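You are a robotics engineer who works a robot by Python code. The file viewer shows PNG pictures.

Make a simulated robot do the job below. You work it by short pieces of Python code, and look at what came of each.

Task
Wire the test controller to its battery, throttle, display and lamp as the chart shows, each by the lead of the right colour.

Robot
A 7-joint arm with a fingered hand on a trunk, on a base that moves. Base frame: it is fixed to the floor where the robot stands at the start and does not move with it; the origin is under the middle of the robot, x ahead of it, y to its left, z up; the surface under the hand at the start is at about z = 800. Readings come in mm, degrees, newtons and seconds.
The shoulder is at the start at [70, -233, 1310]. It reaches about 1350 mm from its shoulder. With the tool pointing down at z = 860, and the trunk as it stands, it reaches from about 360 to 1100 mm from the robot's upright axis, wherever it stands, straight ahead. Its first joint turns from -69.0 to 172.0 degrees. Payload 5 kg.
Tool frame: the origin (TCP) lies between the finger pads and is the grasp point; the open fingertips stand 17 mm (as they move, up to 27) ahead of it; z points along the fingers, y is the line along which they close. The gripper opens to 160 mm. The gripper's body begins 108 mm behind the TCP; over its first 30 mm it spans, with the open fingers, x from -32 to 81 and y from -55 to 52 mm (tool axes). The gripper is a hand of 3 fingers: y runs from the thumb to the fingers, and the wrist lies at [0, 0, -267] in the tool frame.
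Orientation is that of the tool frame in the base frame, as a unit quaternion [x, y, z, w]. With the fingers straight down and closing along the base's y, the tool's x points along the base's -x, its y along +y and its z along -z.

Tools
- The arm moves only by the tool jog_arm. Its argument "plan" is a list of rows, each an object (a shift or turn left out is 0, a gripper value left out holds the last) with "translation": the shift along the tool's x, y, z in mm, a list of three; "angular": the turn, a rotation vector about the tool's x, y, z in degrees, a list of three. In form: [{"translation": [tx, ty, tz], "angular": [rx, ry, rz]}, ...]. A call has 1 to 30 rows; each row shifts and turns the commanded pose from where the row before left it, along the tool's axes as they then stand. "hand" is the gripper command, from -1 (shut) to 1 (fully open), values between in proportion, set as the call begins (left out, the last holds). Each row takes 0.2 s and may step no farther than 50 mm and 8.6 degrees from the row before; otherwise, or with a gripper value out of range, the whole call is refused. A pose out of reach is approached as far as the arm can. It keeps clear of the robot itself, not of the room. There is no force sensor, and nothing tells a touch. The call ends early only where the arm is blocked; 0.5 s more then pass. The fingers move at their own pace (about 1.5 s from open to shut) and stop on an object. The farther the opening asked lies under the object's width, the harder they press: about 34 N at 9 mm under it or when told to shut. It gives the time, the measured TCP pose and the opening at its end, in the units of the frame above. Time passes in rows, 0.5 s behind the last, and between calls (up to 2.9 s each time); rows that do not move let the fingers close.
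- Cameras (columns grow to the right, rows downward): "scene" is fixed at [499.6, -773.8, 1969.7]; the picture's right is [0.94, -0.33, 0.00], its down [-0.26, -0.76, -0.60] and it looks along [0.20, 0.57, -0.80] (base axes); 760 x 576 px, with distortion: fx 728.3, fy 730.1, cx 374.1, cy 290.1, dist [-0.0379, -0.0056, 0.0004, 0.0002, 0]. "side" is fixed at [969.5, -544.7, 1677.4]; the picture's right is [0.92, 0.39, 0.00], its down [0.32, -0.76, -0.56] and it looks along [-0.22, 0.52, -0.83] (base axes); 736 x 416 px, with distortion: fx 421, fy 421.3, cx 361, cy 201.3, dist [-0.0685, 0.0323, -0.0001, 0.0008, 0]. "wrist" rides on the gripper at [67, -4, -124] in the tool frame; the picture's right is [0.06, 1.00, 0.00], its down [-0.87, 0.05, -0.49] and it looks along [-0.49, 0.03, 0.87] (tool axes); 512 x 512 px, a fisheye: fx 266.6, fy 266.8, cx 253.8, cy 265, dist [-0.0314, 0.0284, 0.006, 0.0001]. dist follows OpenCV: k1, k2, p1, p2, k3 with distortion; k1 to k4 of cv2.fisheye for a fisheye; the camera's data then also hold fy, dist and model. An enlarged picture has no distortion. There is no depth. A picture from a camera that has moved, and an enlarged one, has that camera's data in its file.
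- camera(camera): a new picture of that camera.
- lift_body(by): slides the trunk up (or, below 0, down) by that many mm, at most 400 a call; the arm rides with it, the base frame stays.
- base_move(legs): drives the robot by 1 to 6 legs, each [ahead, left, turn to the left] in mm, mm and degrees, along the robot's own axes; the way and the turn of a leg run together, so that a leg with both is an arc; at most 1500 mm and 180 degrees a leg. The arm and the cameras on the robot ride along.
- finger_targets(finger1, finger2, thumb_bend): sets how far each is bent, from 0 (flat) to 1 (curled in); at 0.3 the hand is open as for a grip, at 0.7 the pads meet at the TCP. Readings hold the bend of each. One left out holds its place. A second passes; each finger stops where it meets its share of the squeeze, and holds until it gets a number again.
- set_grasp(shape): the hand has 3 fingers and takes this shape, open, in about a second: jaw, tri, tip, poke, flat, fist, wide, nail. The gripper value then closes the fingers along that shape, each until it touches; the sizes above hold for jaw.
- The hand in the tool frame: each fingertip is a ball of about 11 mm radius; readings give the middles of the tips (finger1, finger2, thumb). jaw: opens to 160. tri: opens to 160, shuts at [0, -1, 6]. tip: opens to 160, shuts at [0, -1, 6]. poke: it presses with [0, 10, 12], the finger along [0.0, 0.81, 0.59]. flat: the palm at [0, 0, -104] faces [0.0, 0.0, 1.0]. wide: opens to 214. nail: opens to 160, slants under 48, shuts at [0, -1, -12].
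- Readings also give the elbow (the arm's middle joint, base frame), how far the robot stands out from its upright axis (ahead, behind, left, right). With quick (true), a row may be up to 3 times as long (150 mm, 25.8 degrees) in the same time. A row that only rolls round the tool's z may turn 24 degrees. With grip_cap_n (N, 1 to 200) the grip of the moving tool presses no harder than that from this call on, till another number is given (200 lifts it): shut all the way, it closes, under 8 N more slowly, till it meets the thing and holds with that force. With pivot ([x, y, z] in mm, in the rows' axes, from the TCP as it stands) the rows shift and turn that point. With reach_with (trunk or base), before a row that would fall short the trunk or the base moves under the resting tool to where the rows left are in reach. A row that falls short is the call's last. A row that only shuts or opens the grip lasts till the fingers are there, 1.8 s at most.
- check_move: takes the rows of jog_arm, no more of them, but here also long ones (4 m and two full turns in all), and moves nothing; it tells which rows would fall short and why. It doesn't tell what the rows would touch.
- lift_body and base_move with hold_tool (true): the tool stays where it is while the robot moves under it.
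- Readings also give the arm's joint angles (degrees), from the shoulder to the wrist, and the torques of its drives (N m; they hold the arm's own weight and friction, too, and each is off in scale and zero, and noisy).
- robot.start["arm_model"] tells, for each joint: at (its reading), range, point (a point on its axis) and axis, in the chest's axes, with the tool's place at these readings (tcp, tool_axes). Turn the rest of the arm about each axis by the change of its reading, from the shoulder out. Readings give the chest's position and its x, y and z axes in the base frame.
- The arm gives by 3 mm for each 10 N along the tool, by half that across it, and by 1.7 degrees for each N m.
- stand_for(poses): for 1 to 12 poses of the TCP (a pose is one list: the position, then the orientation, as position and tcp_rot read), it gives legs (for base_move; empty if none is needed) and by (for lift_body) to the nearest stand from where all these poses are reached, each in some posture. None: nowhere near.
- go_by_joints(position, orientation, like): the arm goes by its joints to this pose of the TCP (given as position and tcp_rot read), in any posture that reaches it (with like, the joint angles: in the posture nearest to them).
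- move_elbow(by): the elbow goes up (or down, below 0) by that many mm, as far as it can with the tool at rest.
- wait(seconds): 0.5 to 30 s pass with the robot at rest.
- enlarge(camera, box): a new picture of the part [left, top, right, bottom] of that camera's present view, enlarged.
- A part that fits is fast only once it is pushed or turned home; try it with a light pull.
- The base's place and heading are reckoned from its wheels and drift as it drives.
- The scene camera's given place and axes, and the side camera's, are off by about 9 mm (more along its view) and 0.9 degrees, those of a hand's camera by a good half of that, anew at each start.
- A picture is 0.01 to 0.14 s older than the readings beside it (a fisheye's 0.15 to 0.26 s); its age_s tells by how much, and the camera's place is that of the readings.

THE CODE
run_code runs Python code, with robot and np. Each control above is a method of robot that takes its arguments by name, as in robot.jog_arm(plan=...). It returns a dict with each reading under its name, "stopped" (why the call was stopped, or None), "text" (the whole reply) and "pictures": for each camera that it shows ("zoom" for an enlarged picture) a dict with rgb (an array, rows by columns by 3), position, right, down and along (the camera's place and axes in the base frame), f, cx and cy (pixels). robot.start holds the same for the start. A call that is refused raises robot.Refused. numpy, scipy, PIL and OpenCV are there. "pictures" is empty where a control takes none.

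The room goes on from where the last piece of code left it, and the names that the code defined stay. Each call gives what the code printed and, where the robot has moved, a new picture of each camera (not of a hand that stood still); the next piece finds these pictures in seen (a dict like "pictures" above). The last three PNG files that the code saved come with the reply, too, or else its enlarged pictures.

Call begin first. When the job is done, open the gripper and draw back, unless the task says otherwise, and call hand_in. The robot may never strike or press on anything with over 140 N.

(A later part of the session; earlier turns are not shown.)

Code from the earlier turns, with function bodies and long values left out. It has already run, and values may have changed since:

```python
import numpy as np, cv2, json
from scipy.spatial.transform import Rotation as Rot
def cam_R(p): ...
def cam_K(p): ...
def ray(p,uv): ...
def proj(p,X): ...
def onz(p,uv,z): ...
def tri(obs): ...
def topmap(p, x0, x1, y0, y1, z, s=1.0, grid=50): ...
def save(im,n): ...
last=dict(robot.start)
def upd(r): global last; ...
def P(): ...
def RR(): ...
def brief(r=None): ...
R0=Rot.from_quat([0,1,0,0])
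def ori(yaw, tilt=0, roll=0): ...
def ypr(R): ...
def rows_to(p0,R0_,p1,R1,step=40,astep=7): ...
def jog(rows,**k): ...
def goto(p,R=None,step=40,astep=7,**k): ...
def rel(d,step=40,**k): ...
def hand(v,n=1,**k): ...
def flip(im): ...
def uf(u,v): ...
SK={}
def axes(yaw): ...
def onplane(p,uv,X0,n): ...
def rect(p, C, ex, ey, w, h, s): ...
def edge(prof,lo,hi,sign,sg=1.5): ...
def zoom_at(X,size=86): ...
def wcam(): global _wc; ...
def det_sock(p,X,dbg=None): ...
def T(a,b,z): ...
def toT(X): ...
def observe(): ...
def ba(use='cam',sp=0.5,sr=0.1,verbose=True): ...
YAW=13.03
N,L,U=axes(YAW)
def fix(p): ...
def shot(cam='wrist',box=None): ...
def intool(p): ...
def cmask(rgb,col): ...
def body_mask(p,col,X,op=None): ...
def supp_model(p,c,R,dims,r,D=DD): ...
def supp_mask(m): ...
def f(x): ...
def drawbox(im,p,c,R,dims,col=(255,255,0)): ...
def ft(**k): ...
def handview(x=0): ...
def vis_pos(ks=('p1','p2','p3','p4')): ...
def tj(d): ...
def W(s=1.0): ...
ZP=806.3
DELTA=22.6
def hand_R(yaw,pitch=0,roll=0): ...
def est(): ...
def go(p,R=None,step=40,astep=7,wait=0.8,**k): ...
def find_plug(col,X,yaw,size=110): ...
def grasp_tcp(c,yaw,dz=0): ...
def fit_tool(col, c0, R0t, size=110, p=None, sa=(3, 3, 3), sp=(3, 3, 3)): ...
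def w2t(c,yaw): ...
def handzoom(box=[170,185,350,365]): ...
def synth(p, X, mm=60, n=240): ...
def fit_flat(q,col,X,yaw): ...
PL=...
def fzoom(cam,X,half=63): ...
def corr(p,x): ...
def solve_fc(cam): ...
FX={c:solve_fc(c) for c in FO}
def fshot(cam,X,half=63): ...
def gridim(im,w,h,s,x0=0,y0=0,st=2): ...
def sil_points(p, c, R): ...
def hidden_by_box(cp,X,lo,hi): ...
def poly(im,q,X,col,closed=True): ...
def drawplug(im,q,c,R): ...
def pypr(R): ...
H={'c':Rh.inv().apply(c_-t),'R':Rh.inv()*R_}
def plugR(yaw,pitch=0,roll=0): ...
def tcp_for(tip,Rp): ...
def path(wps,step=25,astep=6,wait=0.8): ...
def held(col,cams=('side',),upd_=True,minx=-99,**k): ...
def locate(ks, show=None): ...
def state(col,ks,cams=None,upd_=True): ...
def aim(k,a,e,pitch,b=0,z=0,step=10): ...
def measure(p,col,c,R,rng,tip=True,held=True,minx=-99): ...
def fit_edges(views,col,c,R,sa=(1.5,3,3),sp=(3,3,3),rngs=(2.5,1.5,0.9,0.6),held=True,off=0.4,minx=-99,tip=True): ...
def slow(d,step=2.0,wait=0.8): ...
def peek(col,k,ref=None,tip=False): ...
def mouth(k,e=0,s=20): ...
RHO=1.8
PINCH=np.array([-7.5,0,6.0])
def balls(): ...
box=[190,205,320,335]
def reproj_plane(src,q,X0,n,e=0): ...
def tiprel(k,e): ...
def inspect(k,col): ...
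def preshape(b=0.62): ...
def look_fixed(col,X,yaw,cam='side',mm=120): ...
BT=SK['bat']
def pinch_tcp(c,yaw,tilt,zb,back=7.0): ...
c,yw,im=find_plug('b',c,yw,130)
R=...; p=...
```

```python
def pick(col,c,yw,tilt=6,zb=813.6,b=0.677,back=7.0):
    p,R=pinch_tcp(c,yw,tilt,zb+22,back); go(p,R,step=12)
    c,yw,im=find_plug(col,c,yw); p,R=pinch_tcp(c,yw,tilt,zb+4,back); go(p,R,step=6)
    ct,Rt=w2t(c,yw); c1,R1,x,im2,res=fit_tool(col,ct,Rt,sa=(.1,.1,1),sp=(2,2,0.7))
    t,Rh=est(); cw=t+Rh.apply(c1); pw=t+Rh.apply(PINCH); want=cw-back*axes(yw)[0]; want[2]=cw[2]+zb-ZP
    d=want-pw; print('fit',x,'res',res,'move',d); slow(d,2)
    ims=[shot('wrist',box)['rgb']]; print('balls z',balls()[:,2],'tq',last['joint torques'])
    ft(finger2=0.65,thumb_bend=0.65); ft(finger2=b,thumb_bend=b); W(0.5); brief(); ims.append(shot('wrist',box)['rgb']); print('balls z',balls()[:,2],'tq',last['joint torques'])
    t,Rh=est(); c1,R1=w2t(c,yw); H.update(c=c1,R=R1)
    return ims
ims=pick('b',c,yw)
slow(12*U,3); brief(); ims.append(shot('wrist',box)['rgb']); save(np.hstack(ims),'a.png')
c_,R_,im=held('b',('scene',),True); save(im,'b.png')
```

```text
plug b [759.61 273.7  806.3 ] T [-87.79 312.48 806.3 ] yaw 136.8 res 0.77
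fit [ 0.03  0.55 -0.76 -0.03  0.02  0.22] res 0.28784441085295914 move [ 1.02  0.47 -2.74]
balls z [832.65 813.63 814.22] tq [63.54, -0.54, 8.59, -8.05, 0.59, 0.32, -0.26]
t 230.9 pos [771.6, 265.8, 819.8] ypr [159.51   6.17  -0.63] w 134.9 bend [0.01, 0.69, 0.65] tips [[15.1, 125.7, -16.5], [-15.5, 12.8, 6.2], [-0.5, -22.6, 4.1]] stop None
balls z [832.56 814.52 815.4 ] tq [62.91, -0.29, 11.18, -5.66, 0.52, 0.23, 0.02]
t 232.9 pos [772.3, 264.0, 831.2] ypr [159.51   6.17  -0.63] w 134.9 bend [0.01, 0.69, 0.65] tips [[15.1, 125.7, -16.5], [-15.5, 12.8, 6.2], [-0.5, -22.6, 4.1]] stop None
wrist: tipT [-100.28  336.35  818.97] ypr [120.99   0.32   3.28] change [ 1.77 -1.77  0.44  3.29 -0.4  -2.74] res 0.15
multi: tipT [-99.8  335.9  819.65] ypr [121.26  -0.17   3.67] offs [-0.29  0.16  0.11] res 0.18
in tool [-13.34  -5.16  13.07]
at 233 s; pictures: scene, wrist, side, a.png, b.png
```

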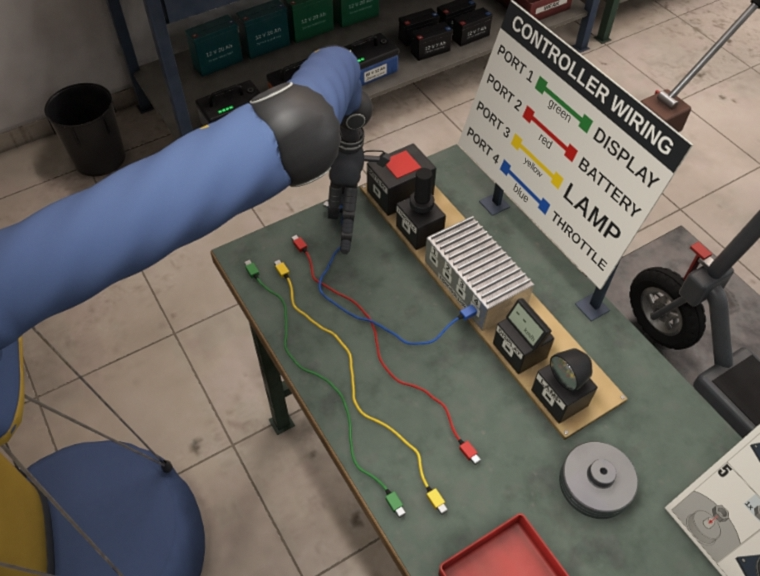

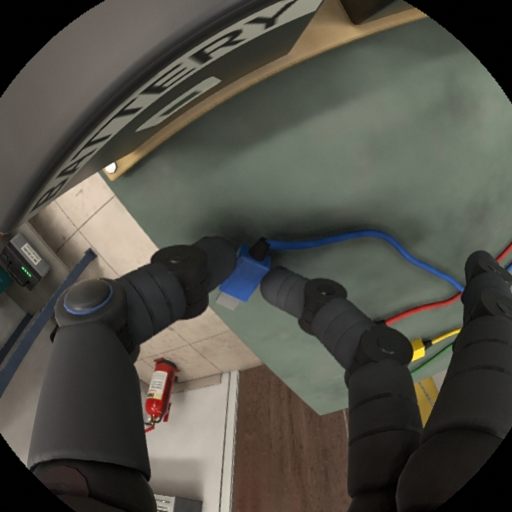

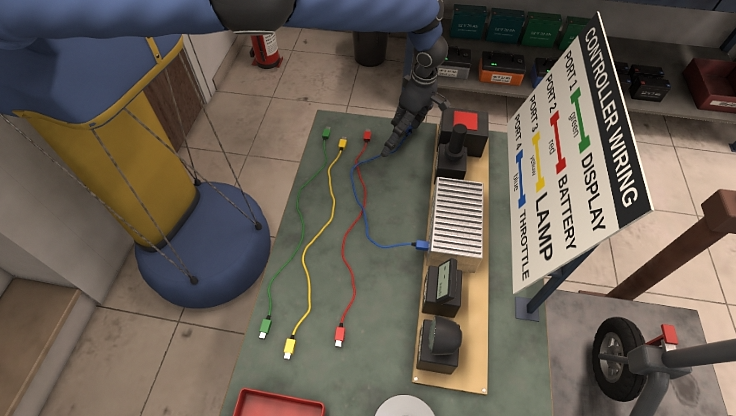

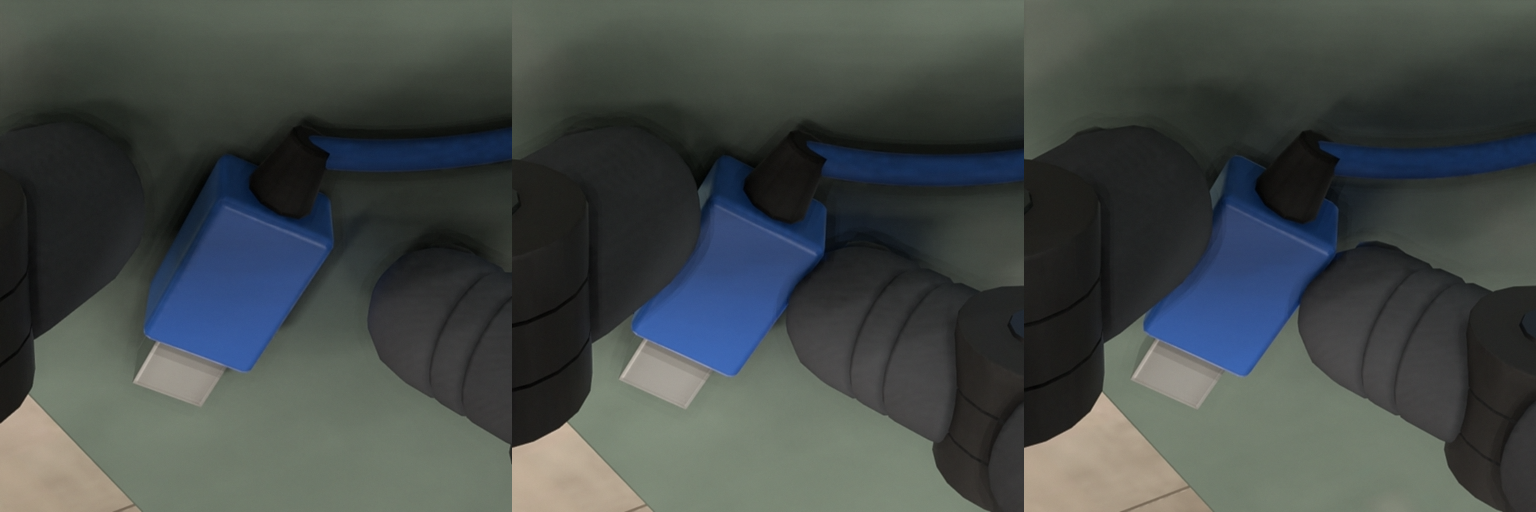

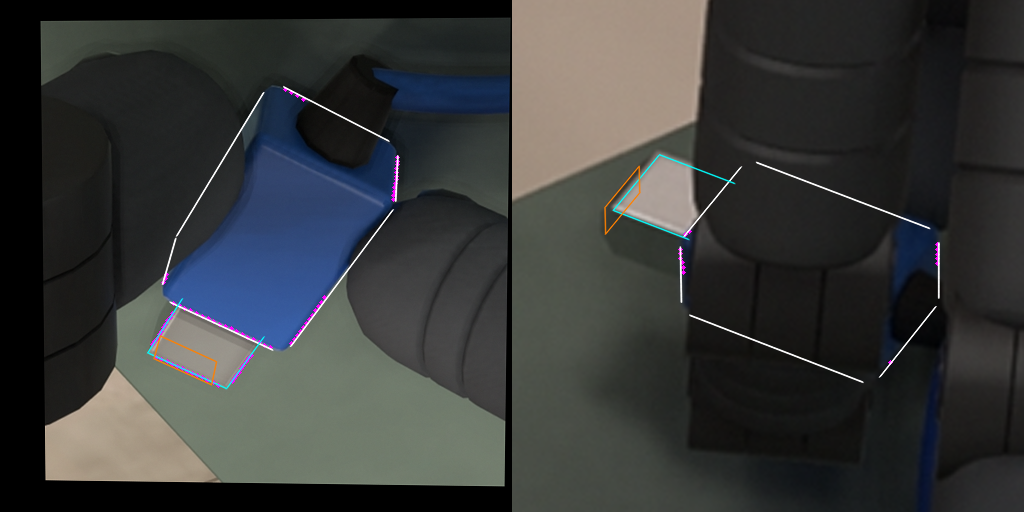

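```python
def tcp_c(cen,Rp):
    R=Rp*H['R'].inv(); return cen-R.apply(H['c']),R
cr=np.r_[PL['rL'][:2],ZP]; yr=PL['rL'][2]
slow(18*U,5,0.5)
path([tcp_c(T(-140,280,848),plugR(120,0,2)),tcp_c(cr-32*axes(yr)[0]+[0,0,36],plugR(yr,0,1))],step=10,astep=4); brief()
c_,R_,im0=held('b',None,True)
cr,yr,im=find_plug('r',cr,yr,120); save(np.hstack([im0,im]),'a.png')
```

```text
t 238.7 pos [679.3, 165.5, 854.6] ypr [131.4    5.62  -3.25] w 134.9 bend [0.01, 0.69, 0.65] tips [[15.1, 125.7, -16.5], [-15.5, 12.8, 6.2], [-0.5, -22.6, 4.1]] stop None
wrist: tipT [-193.55  266.56  842.8 ] ypr [93.83 -0.36  1.35] change [ 0.37 -0.06 -0.58  0.21  0.92  0.84] res 0.09
in tool [-13.6   -5.33  13.69]
Traceback (most recent call last):
  File "code51", line 8, in <module>
    cr,yr,im=find_plug('r',cr,yr,120); save(np.hstack([im0,im]),'a.png')
             ~~~~~~~~~^^^^^^^^^^^^^^^
  File "code18", line 13, in find_plug
    p=zoom_at(X,size); m=body_mask(p,col,X); h=supp_mask(m)
                         ~~~~~~~~~^^^^^^^^^
  File "code14", line 17, in body_mask
    i=min(c,key=lambda i:np.linalg.norm(cen[i]-uv))
ValueError: min() iterable argument is empty
at 239 s; pictures: scene, wrist, side, 642_zoom.png, 643_zoom.png
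```

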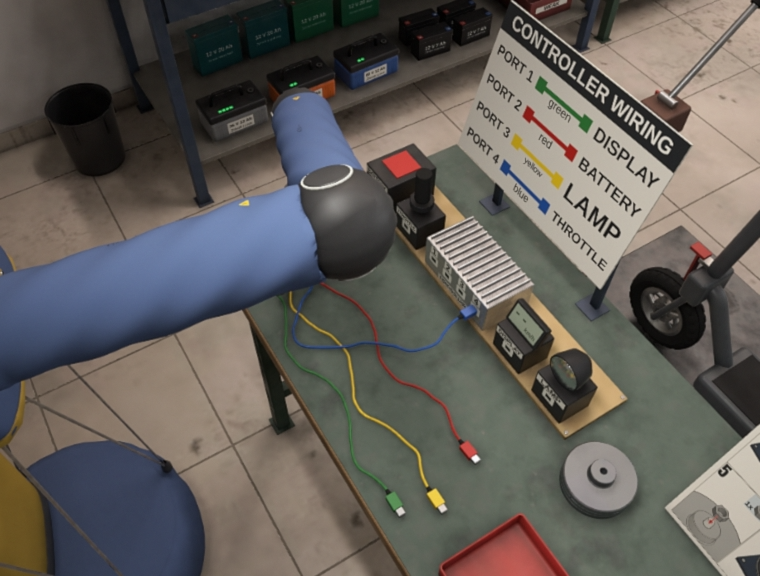

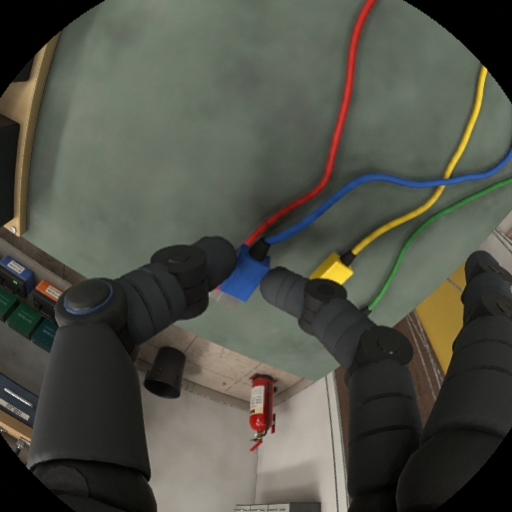

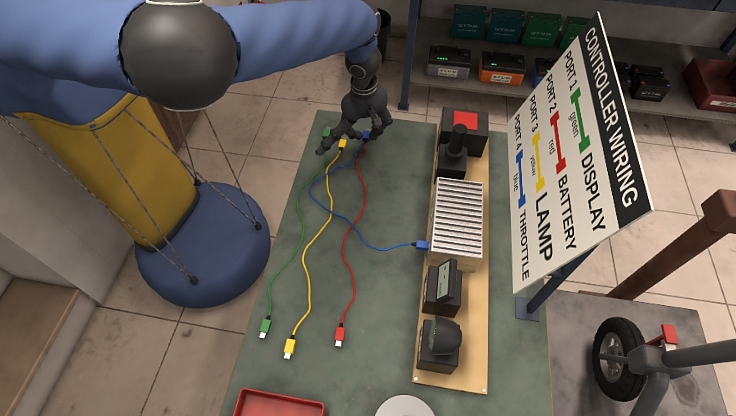

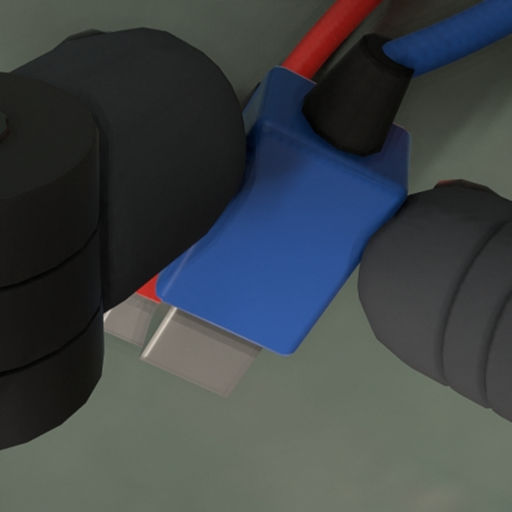

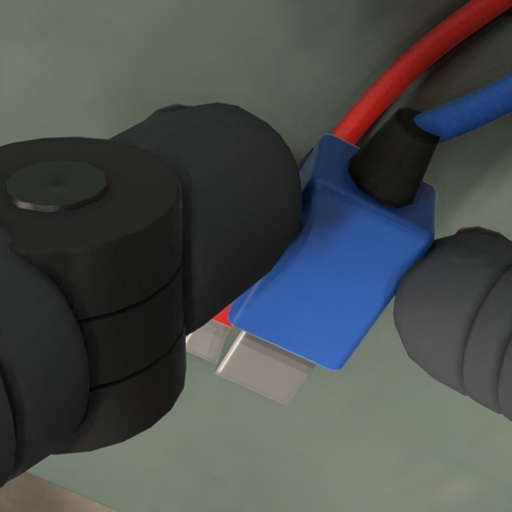

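```python
p,R=tcp_c(cr+14*axes(yr)[0]+[0,0,36],plugR(yr,0,1)); go(p,R,step=10)
cr,yr,im=find_plug('r',cr,yr,120); c_,R_,im0=held('b',None,True); save(np.hstack([im0,im]),'a.png')
```

```text
plug r [664.98 209.82 806.3 ] T [-194.39  271.58  806.3 ] yaw 105.1 res 5.46
wrist: tipT [-196.33  311.31  840.89] ypr [93.07 -0.14  0.92] change [ 0.27  0.14 -0.39  0.04 -0.   -0.34] res 0.11
in tool [-13.86  -5.28  14.1 ]
at 241 s; pictures: scene, wrist, side, a.png
```

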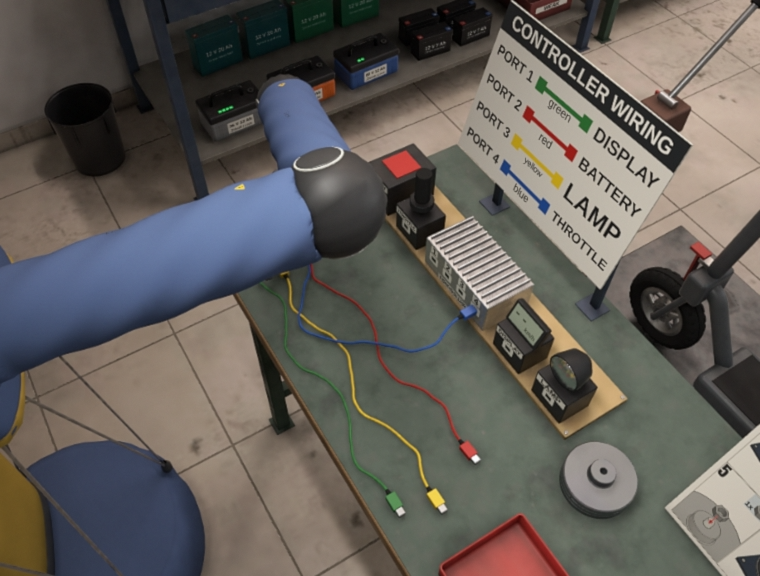

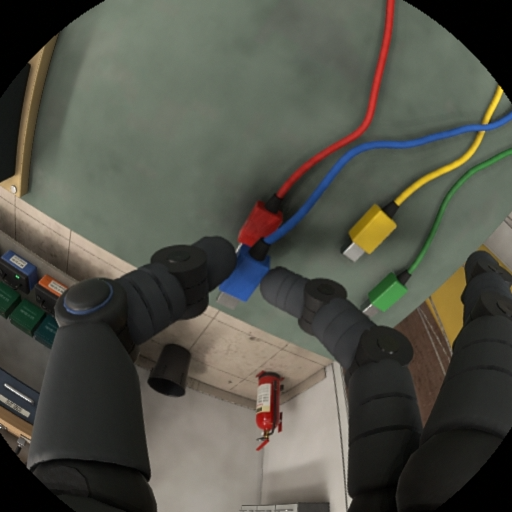

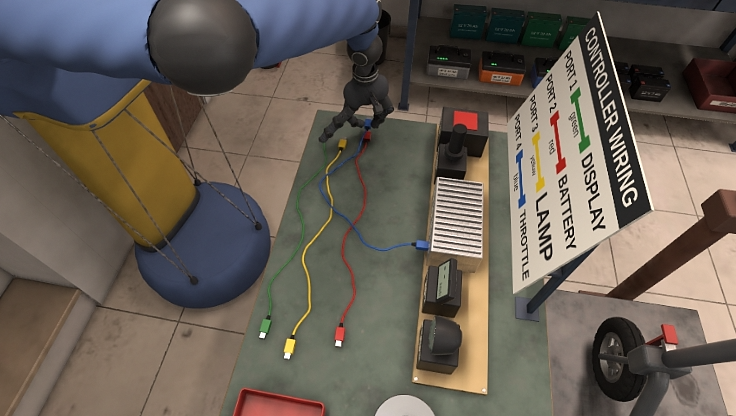

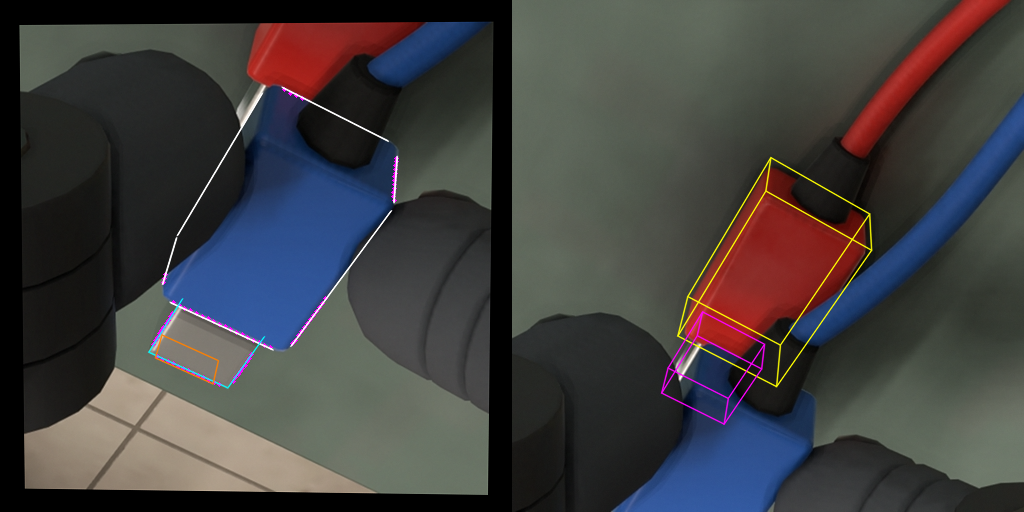

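```python
H['c']=np.array([-13.34,-5.16,13.2]); yr=105.6
tgt=cr-1.5*axes(yr)[0]+[0,0,13]
p,R=tcp_c(tgt+[0,0,10],plugR(yr,0,0.5)); go(p,R,step=6)
p,R=tcp_c(tgt+[0,0,3],plugR(yr,0,0.5)); go(p,R,step=3)
ims=[shot('wrist',box)['rgb']]
def cen_now(): t,Rh=est(); return t+Rh.apply(H['c'])
print(cen_now()-tgt)
d=tgt-cen_now(); slow(d,1.5); print(cen_now()-tgt,last['joint torques'],last['fingertips']); ims.append(shot('wrist',box)['rgb'])
ims.append(synth(fshot('side',tgt),tgt,70,512)['rgb'])
save(np.hstack(ims),'a.png')
```

```text
[1.54 0.51 2.85]
[-1.24 -0.09  0.49] [56.27, -3.13, 12.16, -4.3, 0.96, 0.36, 0.13] [[15.1, 125.7, -16.5], [-15.5, 12.8, 6.2], [-0.5, -22.6, 4.1]]
at 247 s; pictures: scene, wrist, side, a.png
```

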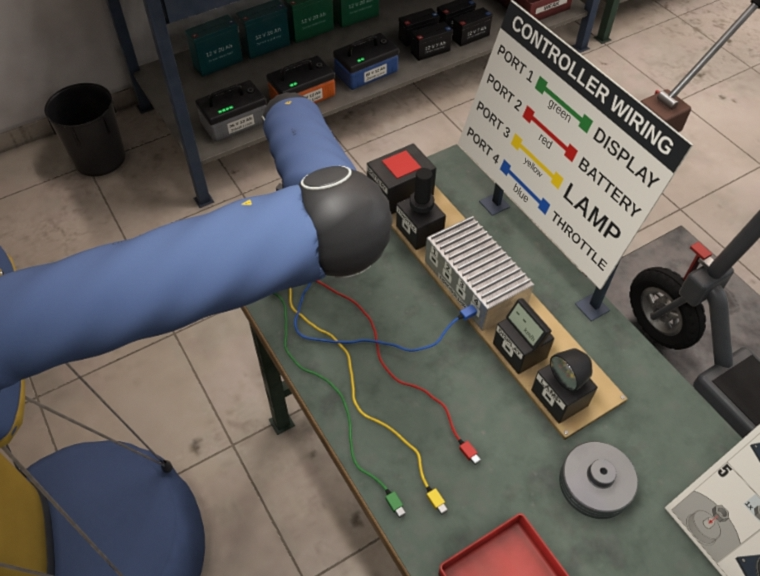

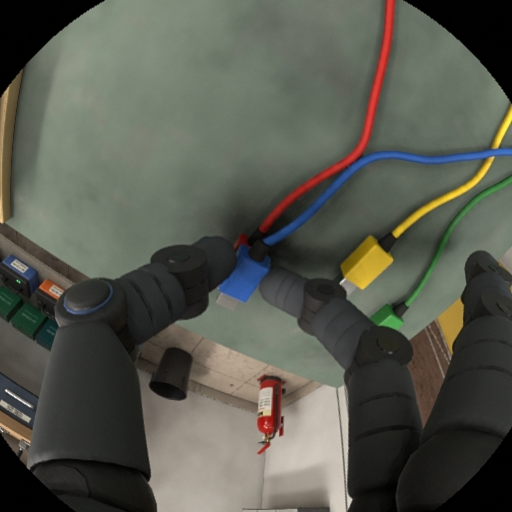

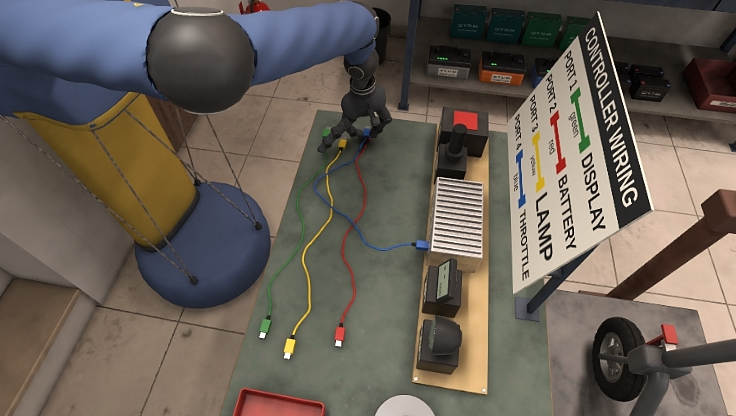

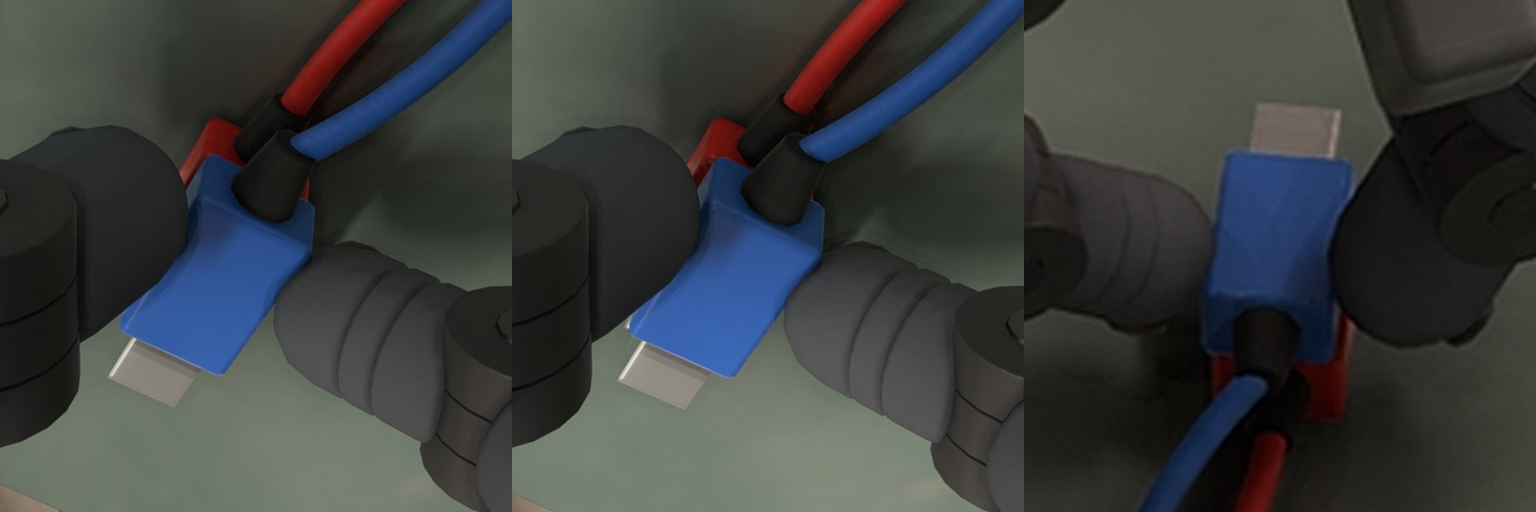

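```python
ft(finger2=0.67,thumb_bend=0.635); W(0.5); brief()
ims=[shot('wrist',box)['rgb']]
z=zoom_at(tgt+5*axes(yr)[0],110)
c_,R_,x,im,res=fit_edges([z],'b',tgt,plugR(yr),sa=(1,1,3),sp=(2,2,0.4)); print(c_-tgt,pypr(R_),res); ims.append(im)
ims.append(synth(fshot('side',tgt),tgt,70,512)['rgb'])
save(np.hstack(ims),'a.png')
```

```text
t 248.1 pos [668.8, 192.3, 829.7] ypr [130.69   5.71  -4.45] w 139.4 bend [0.01, 0.67, 0.63] tips [[15.1, 125.7, -16.5], [-14.7, 16.4, 6.1], [0.2, -25.8, 5.2]] stop None
[-1.19  0.95  0.06] [106.33   0.27  -0.02] 0.10142440244728232
at 248 s; pictures: scene, wrist, side, a.png
```

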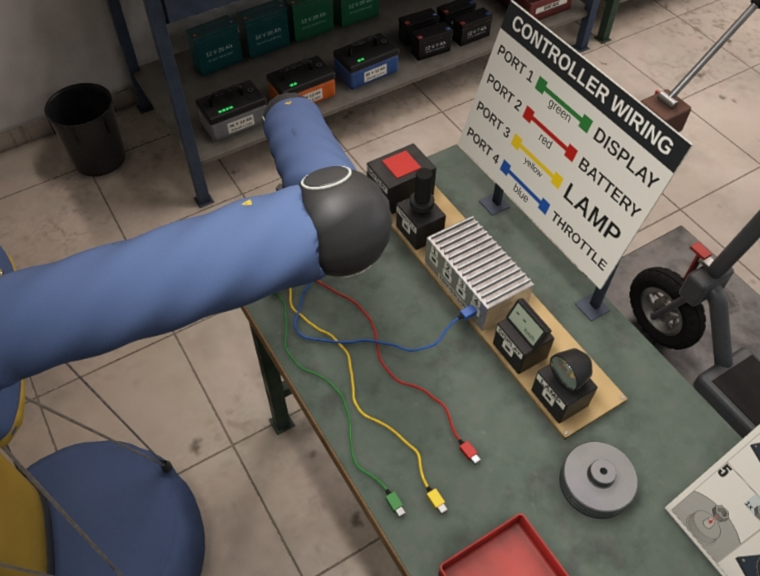

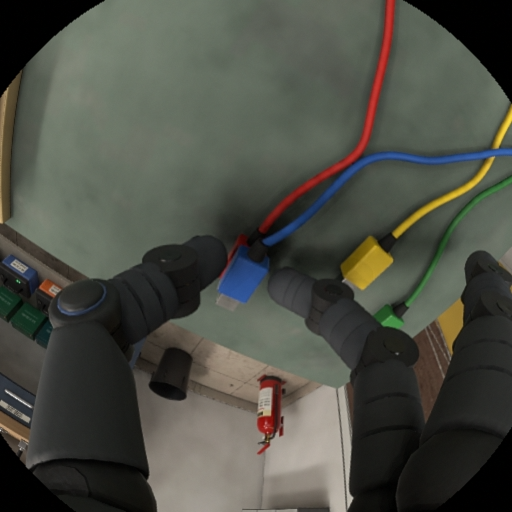

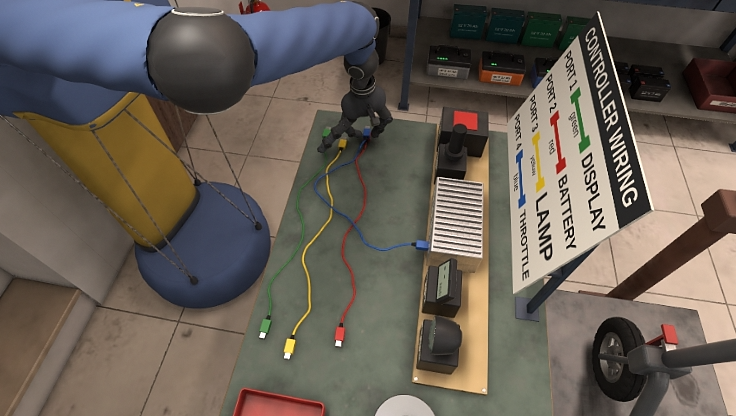

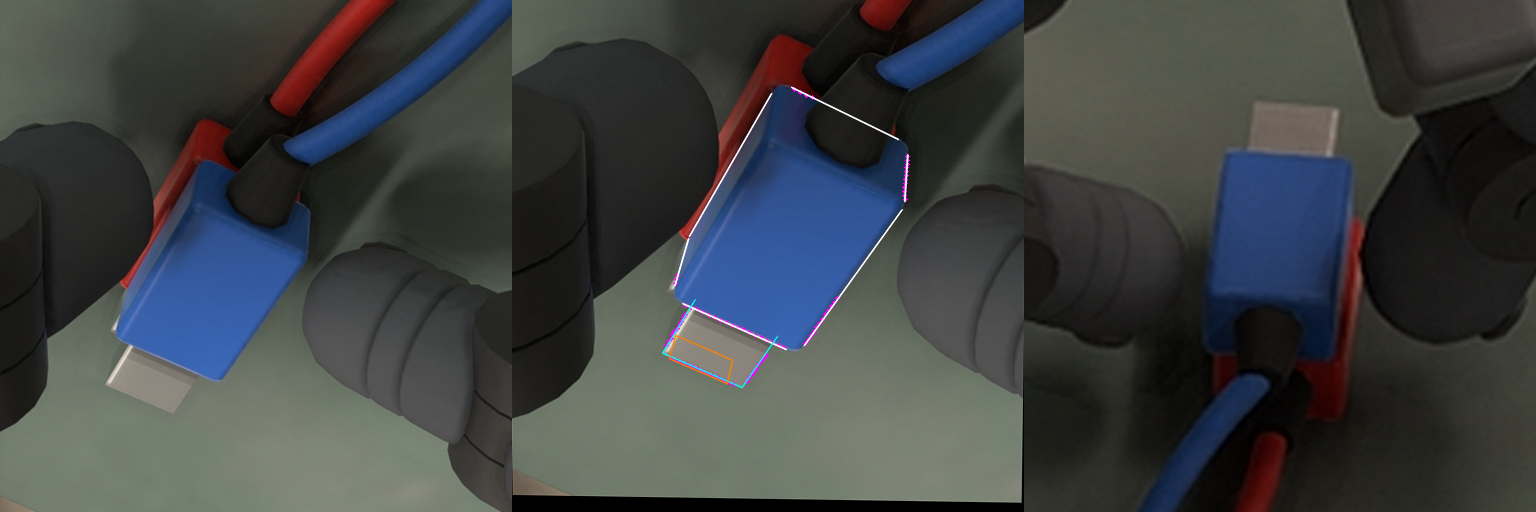

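```python
def hand_R(yaw,pitch=0,roll=0,delta=None): return Rot.from_euler('ZYX',[yaw,-pitch,roll+RHO],degrees=True)*Rot.from_euler('z',DELTA if delta is None else delta,degrees=True)*R0
def repinch(col,cen,Rp,tilt=13,up=2.0,back=7.0,b=0.69,zmin=0):
    ft(finger2=0.625,thumb_bend=0.625)
    yw,pi,_=pypr(Rp); R=hand_R(yw,tilt,0,25.5); pc=cen+Rp.apply([-back,0,up]); pc[2]=max(pc[2],zmin); off=Rp.inv().apply(pc-cen)
    go(pc-R.apply(PINCH)+[0,0,1.5],R,step=3,astep=2.5)
    z=zoom_at(cen+Rp.apply([5,0,0]),110)
    c_,R_,x,im,res=fit_edges([z],col,cen,Rp,sa=(0.7,0.7,3),sp=(2,2,0.4),held=False); print('refit',x[:6],res)
    t,Rh=est(); d=c_+Rp.apply(off)-(t+Rh.apply(PINCH)); print('move',d); slow(d,1.5)
    t,Rh=est(); H.update(c=Rh.inv().apply(c_-t),R=Rh.inv()*R_)
    ims=[im]
    ft(finger2=0.655,thumb_bend=0.655); ims.append(shot('wrist',box)['rgb'])
    ft(finger2=b,thumb_bend=b); W(0.8); brief(); ims.append(shot('wrist',box)['rgb']); print('balls-axis',balls()[1:,2]-(c_+Rp.apply([-back,0,0]))[2],last['joint torques'])
    return ims
ims=repinch('b',c_,plugR(pypr(R_)[0])); save(np.hstack(ims),'a.png')
slow(10*U,2.5); brief()
c_,R_,im=held('b',('side',),True); save(im,'b.png')
```

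```text
refit [ 0.19  0.41  0.02  0.19 -0.29 -0.08] 0.13385508488893708
move [-0.27 -0.11 -0.64]
t 255.6 pos [670.6, 195.4, 826.6] ypr [131.97  12.31  -4.21] w 128.2 bend [0.01, 0.67, 0.69] tips [[15.1, 125.7, -16.5], [-15.1, 16.0, 7.9], [0.2, -14.4, 4.2]] stop None
balls-axis [1.48 4.02] [56.78, -2.4, 13.22, -4.5, 0.73, 0.2, -0.13]
t 257.4 pos [671.7, 196.8, 835.1] ypr [131.97  12.41  -4.17] w 128.2 bend [0.01, 0.67, 0.69] tips [[15.1, 125.7, -16.5], [-15.1, 16.0, 7.9], [0.2, -14.4, 4.2]] stop None
wrist: tipT [-195.9   296.88  828.97] ypr [87.15  0.34 -4.35] change [-0.69  1.64 -0.25 -4.63  0.24 -6.06] res 0.32
multi: tipT [-195.8   296.63  829.1 ] ypr [87.3  -0.   -4.95] offs [-0.91  0.26  1.23] res 0.32
in tool [-13.36  -1.05  10.03]
at 257 s; pictures: scene, wrist, side, a.png, b.png
```

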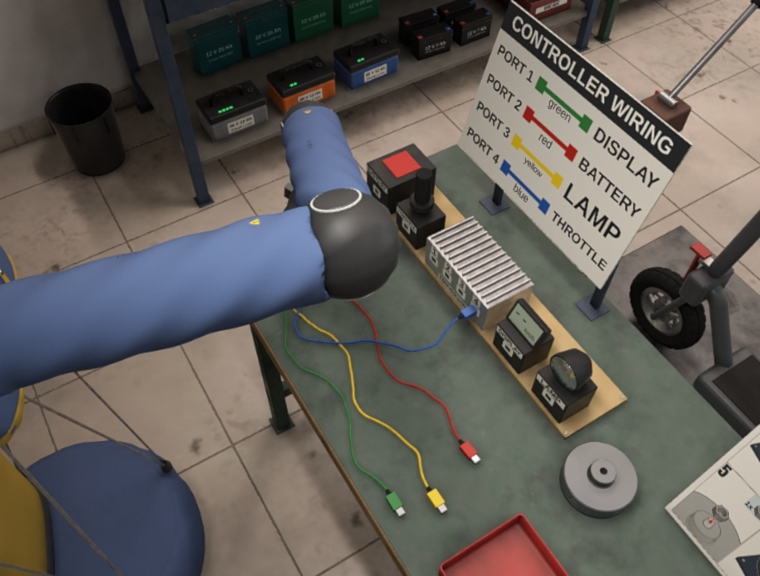

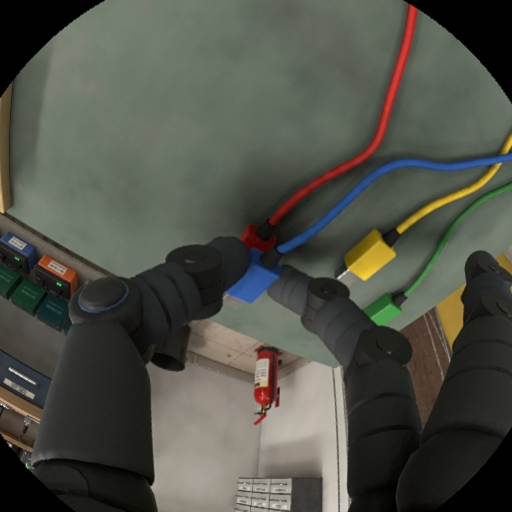

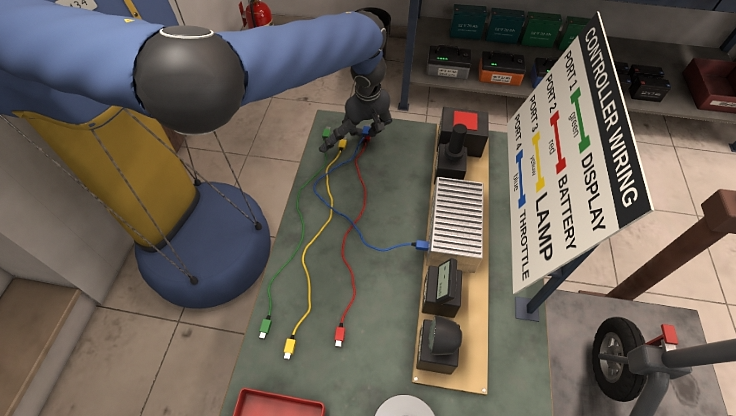

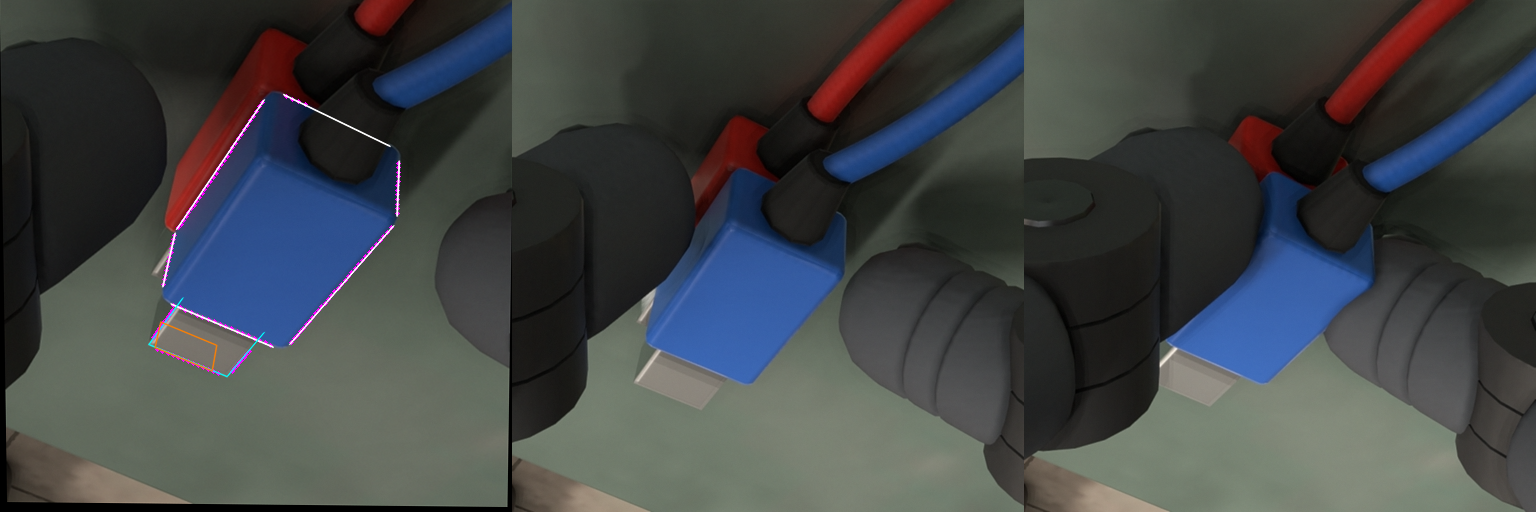

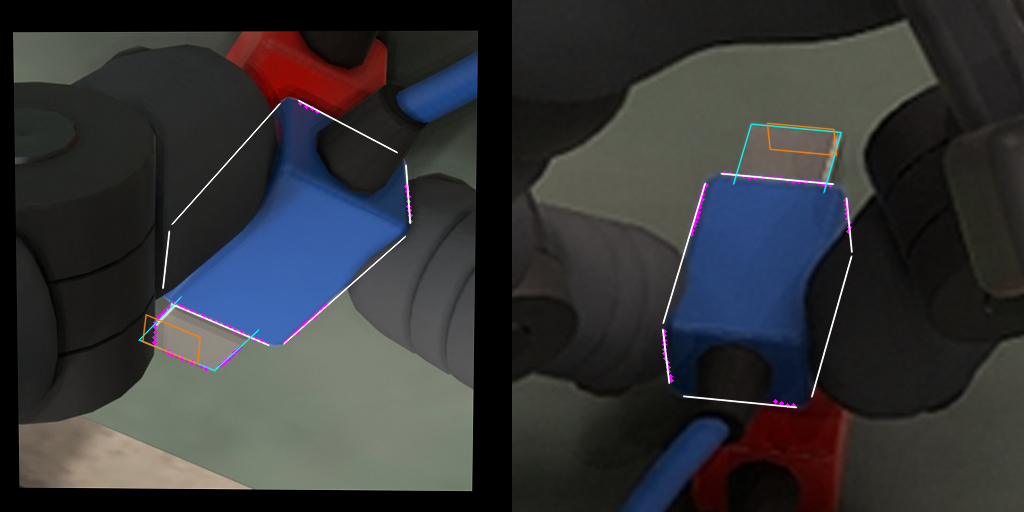

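```python
slow(22*U,6,0.5)
path([tcp_for(T(-150,250,858),plugR(60)),tcp_for(T(-90,180,855),plugR(YAW)),tcp_for(SK['thr']-28*N,plugR(YAW))],step=18); brief(); print(last['joint angles'])
c_,R_,im=held('b',('side','scene'),False); dbg=[]; e=locate(['thr'],dbg); print(e); save(im,'a.png'); save(dbg[0],'b.png')
```

```text
t 264.3 pos [812.0, 132.2, 855.9] ypr [43.96 15.16  0.08] w 128.1 bend [0.01, 0.67, 0.69] tips [[15.1, 125.7, -16.5], [-15.1, 16.0, 7.9], [0.2, -14.4, 4.2]] stop None
[90.5, 13.2, -104.6, 90.7, -62.9, -8.2, 32.6]
wrist: tipT [-28.36 170.59 850.65] ypr [-0.18  1.73  0.36] change [ 0.26  0.49 -0.33  0.4  -1.56 -0.46] res 0.43
multi: tipT [-28.53 170.47 850.8 ] ypr [-0.2   1.62  0.39] offs [0.16 0.04 0.01 0.   0.   0.  ] res 0.34
   thr BAD sc 0.57 hole [13.01  9.  ] bez [28.89 22.14] hc [-0.03  0.07] bc [ 0.48 -0.01]
[0. 0. 0.]
at 264 s; pictures: scene, wrist, side, a.png, b.png
```

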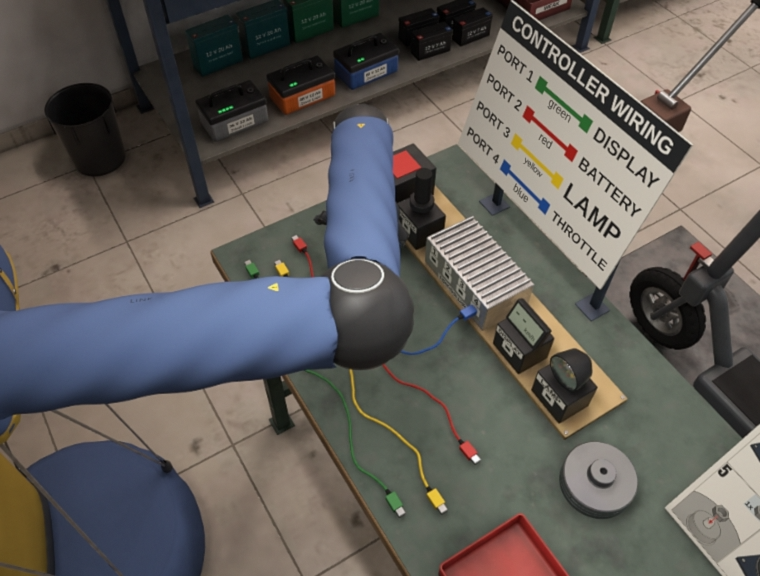

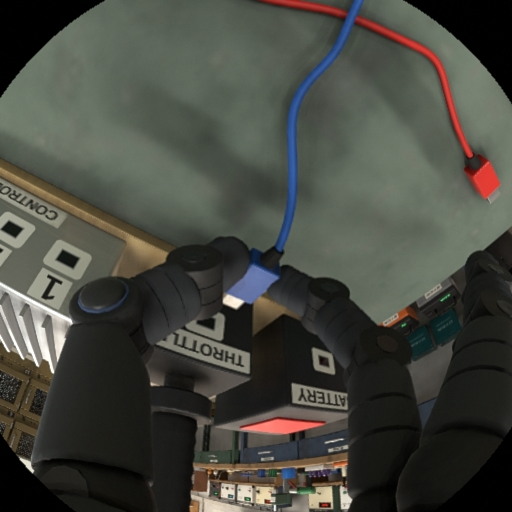

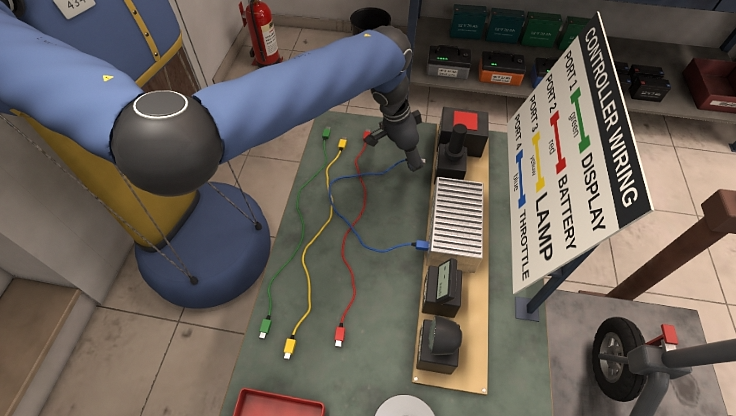

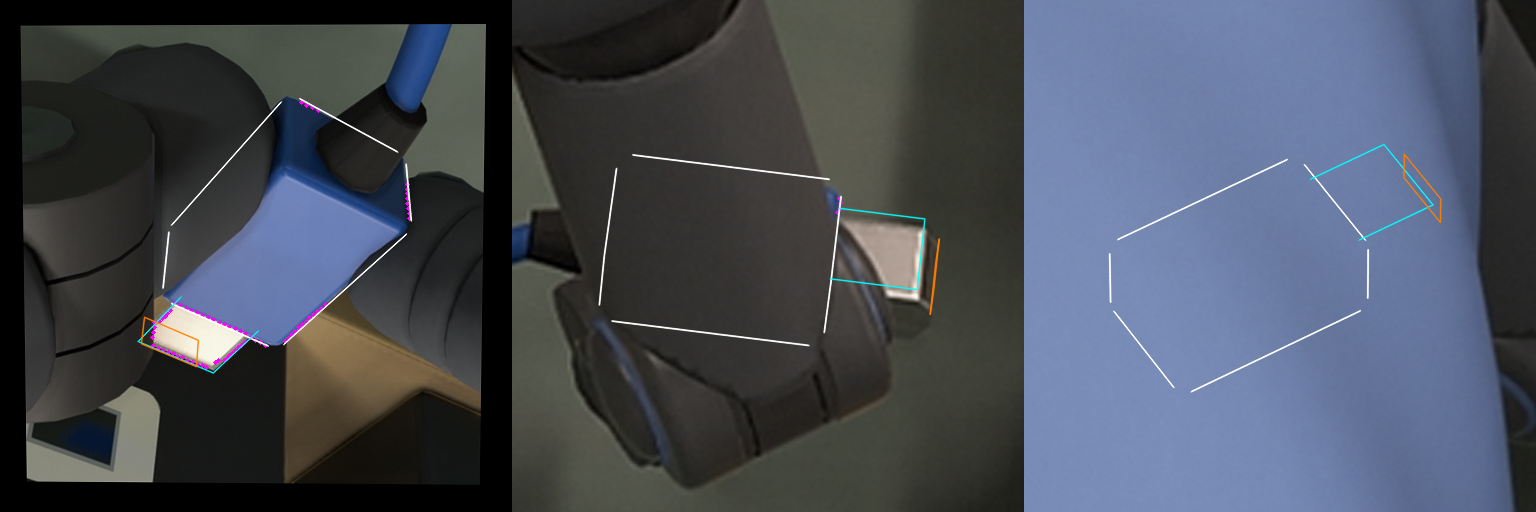

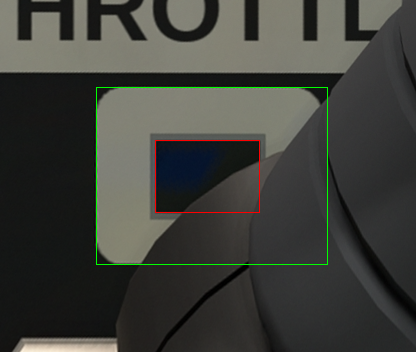

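```python
def side_sock(k):
    p0=fzoom('side',SK[k]); p=corr(p0,FX['side']); best=None; s=5
    t=np.zeros((int(30*s),int(36*s)),np.float32); t[int(4*s):int(26*s),int(4*s):int(32*s)]=1; t[int(10.2*s):int(19.8*s),int(11.2*s):int(24.8*s)]=0.1
    t=cv2.GaussianBlur(t,(0,0),1.0*s)[int(3*s):]
    for da in np.arange(-2.0,1.6,0.25):
        im=rect(p,SK[k]+da*N,-L,U,46,38,s); g=im[...,0].astype(np.float32)
        m=cv2.matchTemplate(g,t,cv2.TM_CCOEFF_NORMED); _,sc,_,loc=cv2.minMaxLoc(m)
        if best is None or sc>best[0]: best=(sc,da,(loc[0]+18*s)/s-23,(loc[1]+12*s)/s-19,im)
    sc,da,u,v,im=best; X=SK[k]+da*N-L*u-U*v; uv=proj(p,X); X0=onz(p,uv,SK[k][2])-SK[k]
    im=im.copy(); cv2.rectangle(im,(int((23+u-6.5)*s),int((19+v-4.5)*s)),(int((23+u+6.5)*s),int((19+v+4.5)*s)),(255,0,0),1)
    print(k,'sc %.2f'%sc,'offset a,b',round(X0@N,2),round(X0@L,2)); return sc,ray(p0,uv)@cam_R(p0).T,im
SS={k:side_sock(k) for k in ['bat','thr','p1','p2','p3','dis','lam']}
save(np.hstack([v[2] for v in SS.values()]),'a.png')
```

```text
bat sc 0.81 offset a,b 0.33 -0.73
thr sc 0.84 offset a,b 0.56 -1.38
p1 sc 0.88 offset a,b -0.07 -2.1
p2 sc 0.92 offset a,b -0.11 -1.87
p3 sc 0.93 offset a,b -0.37 -1.92
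dis sc 0.89 offset a,b -1.14 -1.31
lam sc 0.91 offset a,b -1.48 -0.56
at 264 s; pictures: a.png
```

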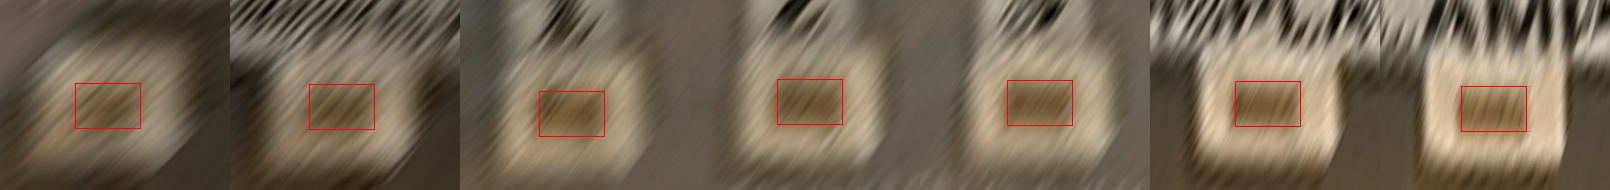

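```python
SOFF={'bat':(0.33,-0.73),'thr':(0.56,-1.38),'p1':(-0.07,-2.0),'p2':(-0.11,-1.87),'p3':(-0.37,-1.8),'p4':(-0.6,-1.5),'dis':(-1.14,-1.31),'lam':(-1.48,-0.56)}
def sshot(k,X):
    p=fshot('side',X); p['position']=p['position']-SOFF[k][0]*N-SOFF[k][1]*L; return p
def locate(ks,show=None):
    A=np.eye(3)/0.7**2; b=np.zeros(3)
    for k in ks:
        z=zoom_at(SK[k]); uv,Xh,info=det_sock(z,SK[k],show)
        ok=info['sc']>0.5 and abs(info['hole'][0]-13.05)<0.3 and abs(info['hole'][1]-9.05)<0.3 and np.abs(info['hc']).max()<3
        print('  ',k,'ok' if ok else 'BAD','sc %.2f'%info['sc'],'hole',info['hole'],'hc',info['hc'],'bc',info['bc'])
        if not ok: continue
        d=ray(z,uv); M=(np.eye(3)-np.outer(d,d))/(0.1 if k==ks[0] else 0.15)**2; A+=M; b+=M@(SK[k]-z['position'])
    return np.linalg.solve(A,b)
def check(k,e):
    # the stored in-hand pose drawn over the wrist and side pictures
    t,Rh=est(); c=t+Rh.apply(H['c']); R=Rh*H['R']; tp=c+R.apply([22,0,0]); out=[]
    vw=zoom_at(c+R.apply([14,0,0]),110); q=synth(vw,c+R.apply([12,0,0]),56,512); drawplug(q['rgb'],q,c,R)
    poly(q['rgb'],q,[SK[k]-e+L*a*6.55+U*b*4.55 for a,b in [(1,1),(1,-1),(-1,-1),(-1,1)]],(255,0,0)); out.append(q['rgb'])
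    q=synth(sshot(k,tp),tp+e,32,512); drawplug(q['rgb'],q,c+e,R); out.append(q['rgb'])
    print('tip rel',*tiprel(k,e)); return np.hstack(out)
t,Rh=est(); H.update(c=Rh.inv().apply(c_-t),R=Rh.inv()*R_)
aim('thr',-13,np.zeros(3),0.8); dbg=[]; e=locate(['thr','bat'],dbg)
save(np.hstack([check('thr',e),cv2.resize(dbg[0],(605,512))]),'a.png')
```

```text
thr BAD sc 0.59 hole [14.    9.04] hc [0.37 0.04] bc [1.76 1.22]
   bat BAD sc 0.22 hole [14.85 10.31] hc [-3.35 11.3 ] bc [-4.98 11.2 ]
tip rel [-12.35  -0.65  -1.2 ] [-0.21  0.6  -0.1 ]
at 266 s; pictures: scene, wrist, side, a.png
```

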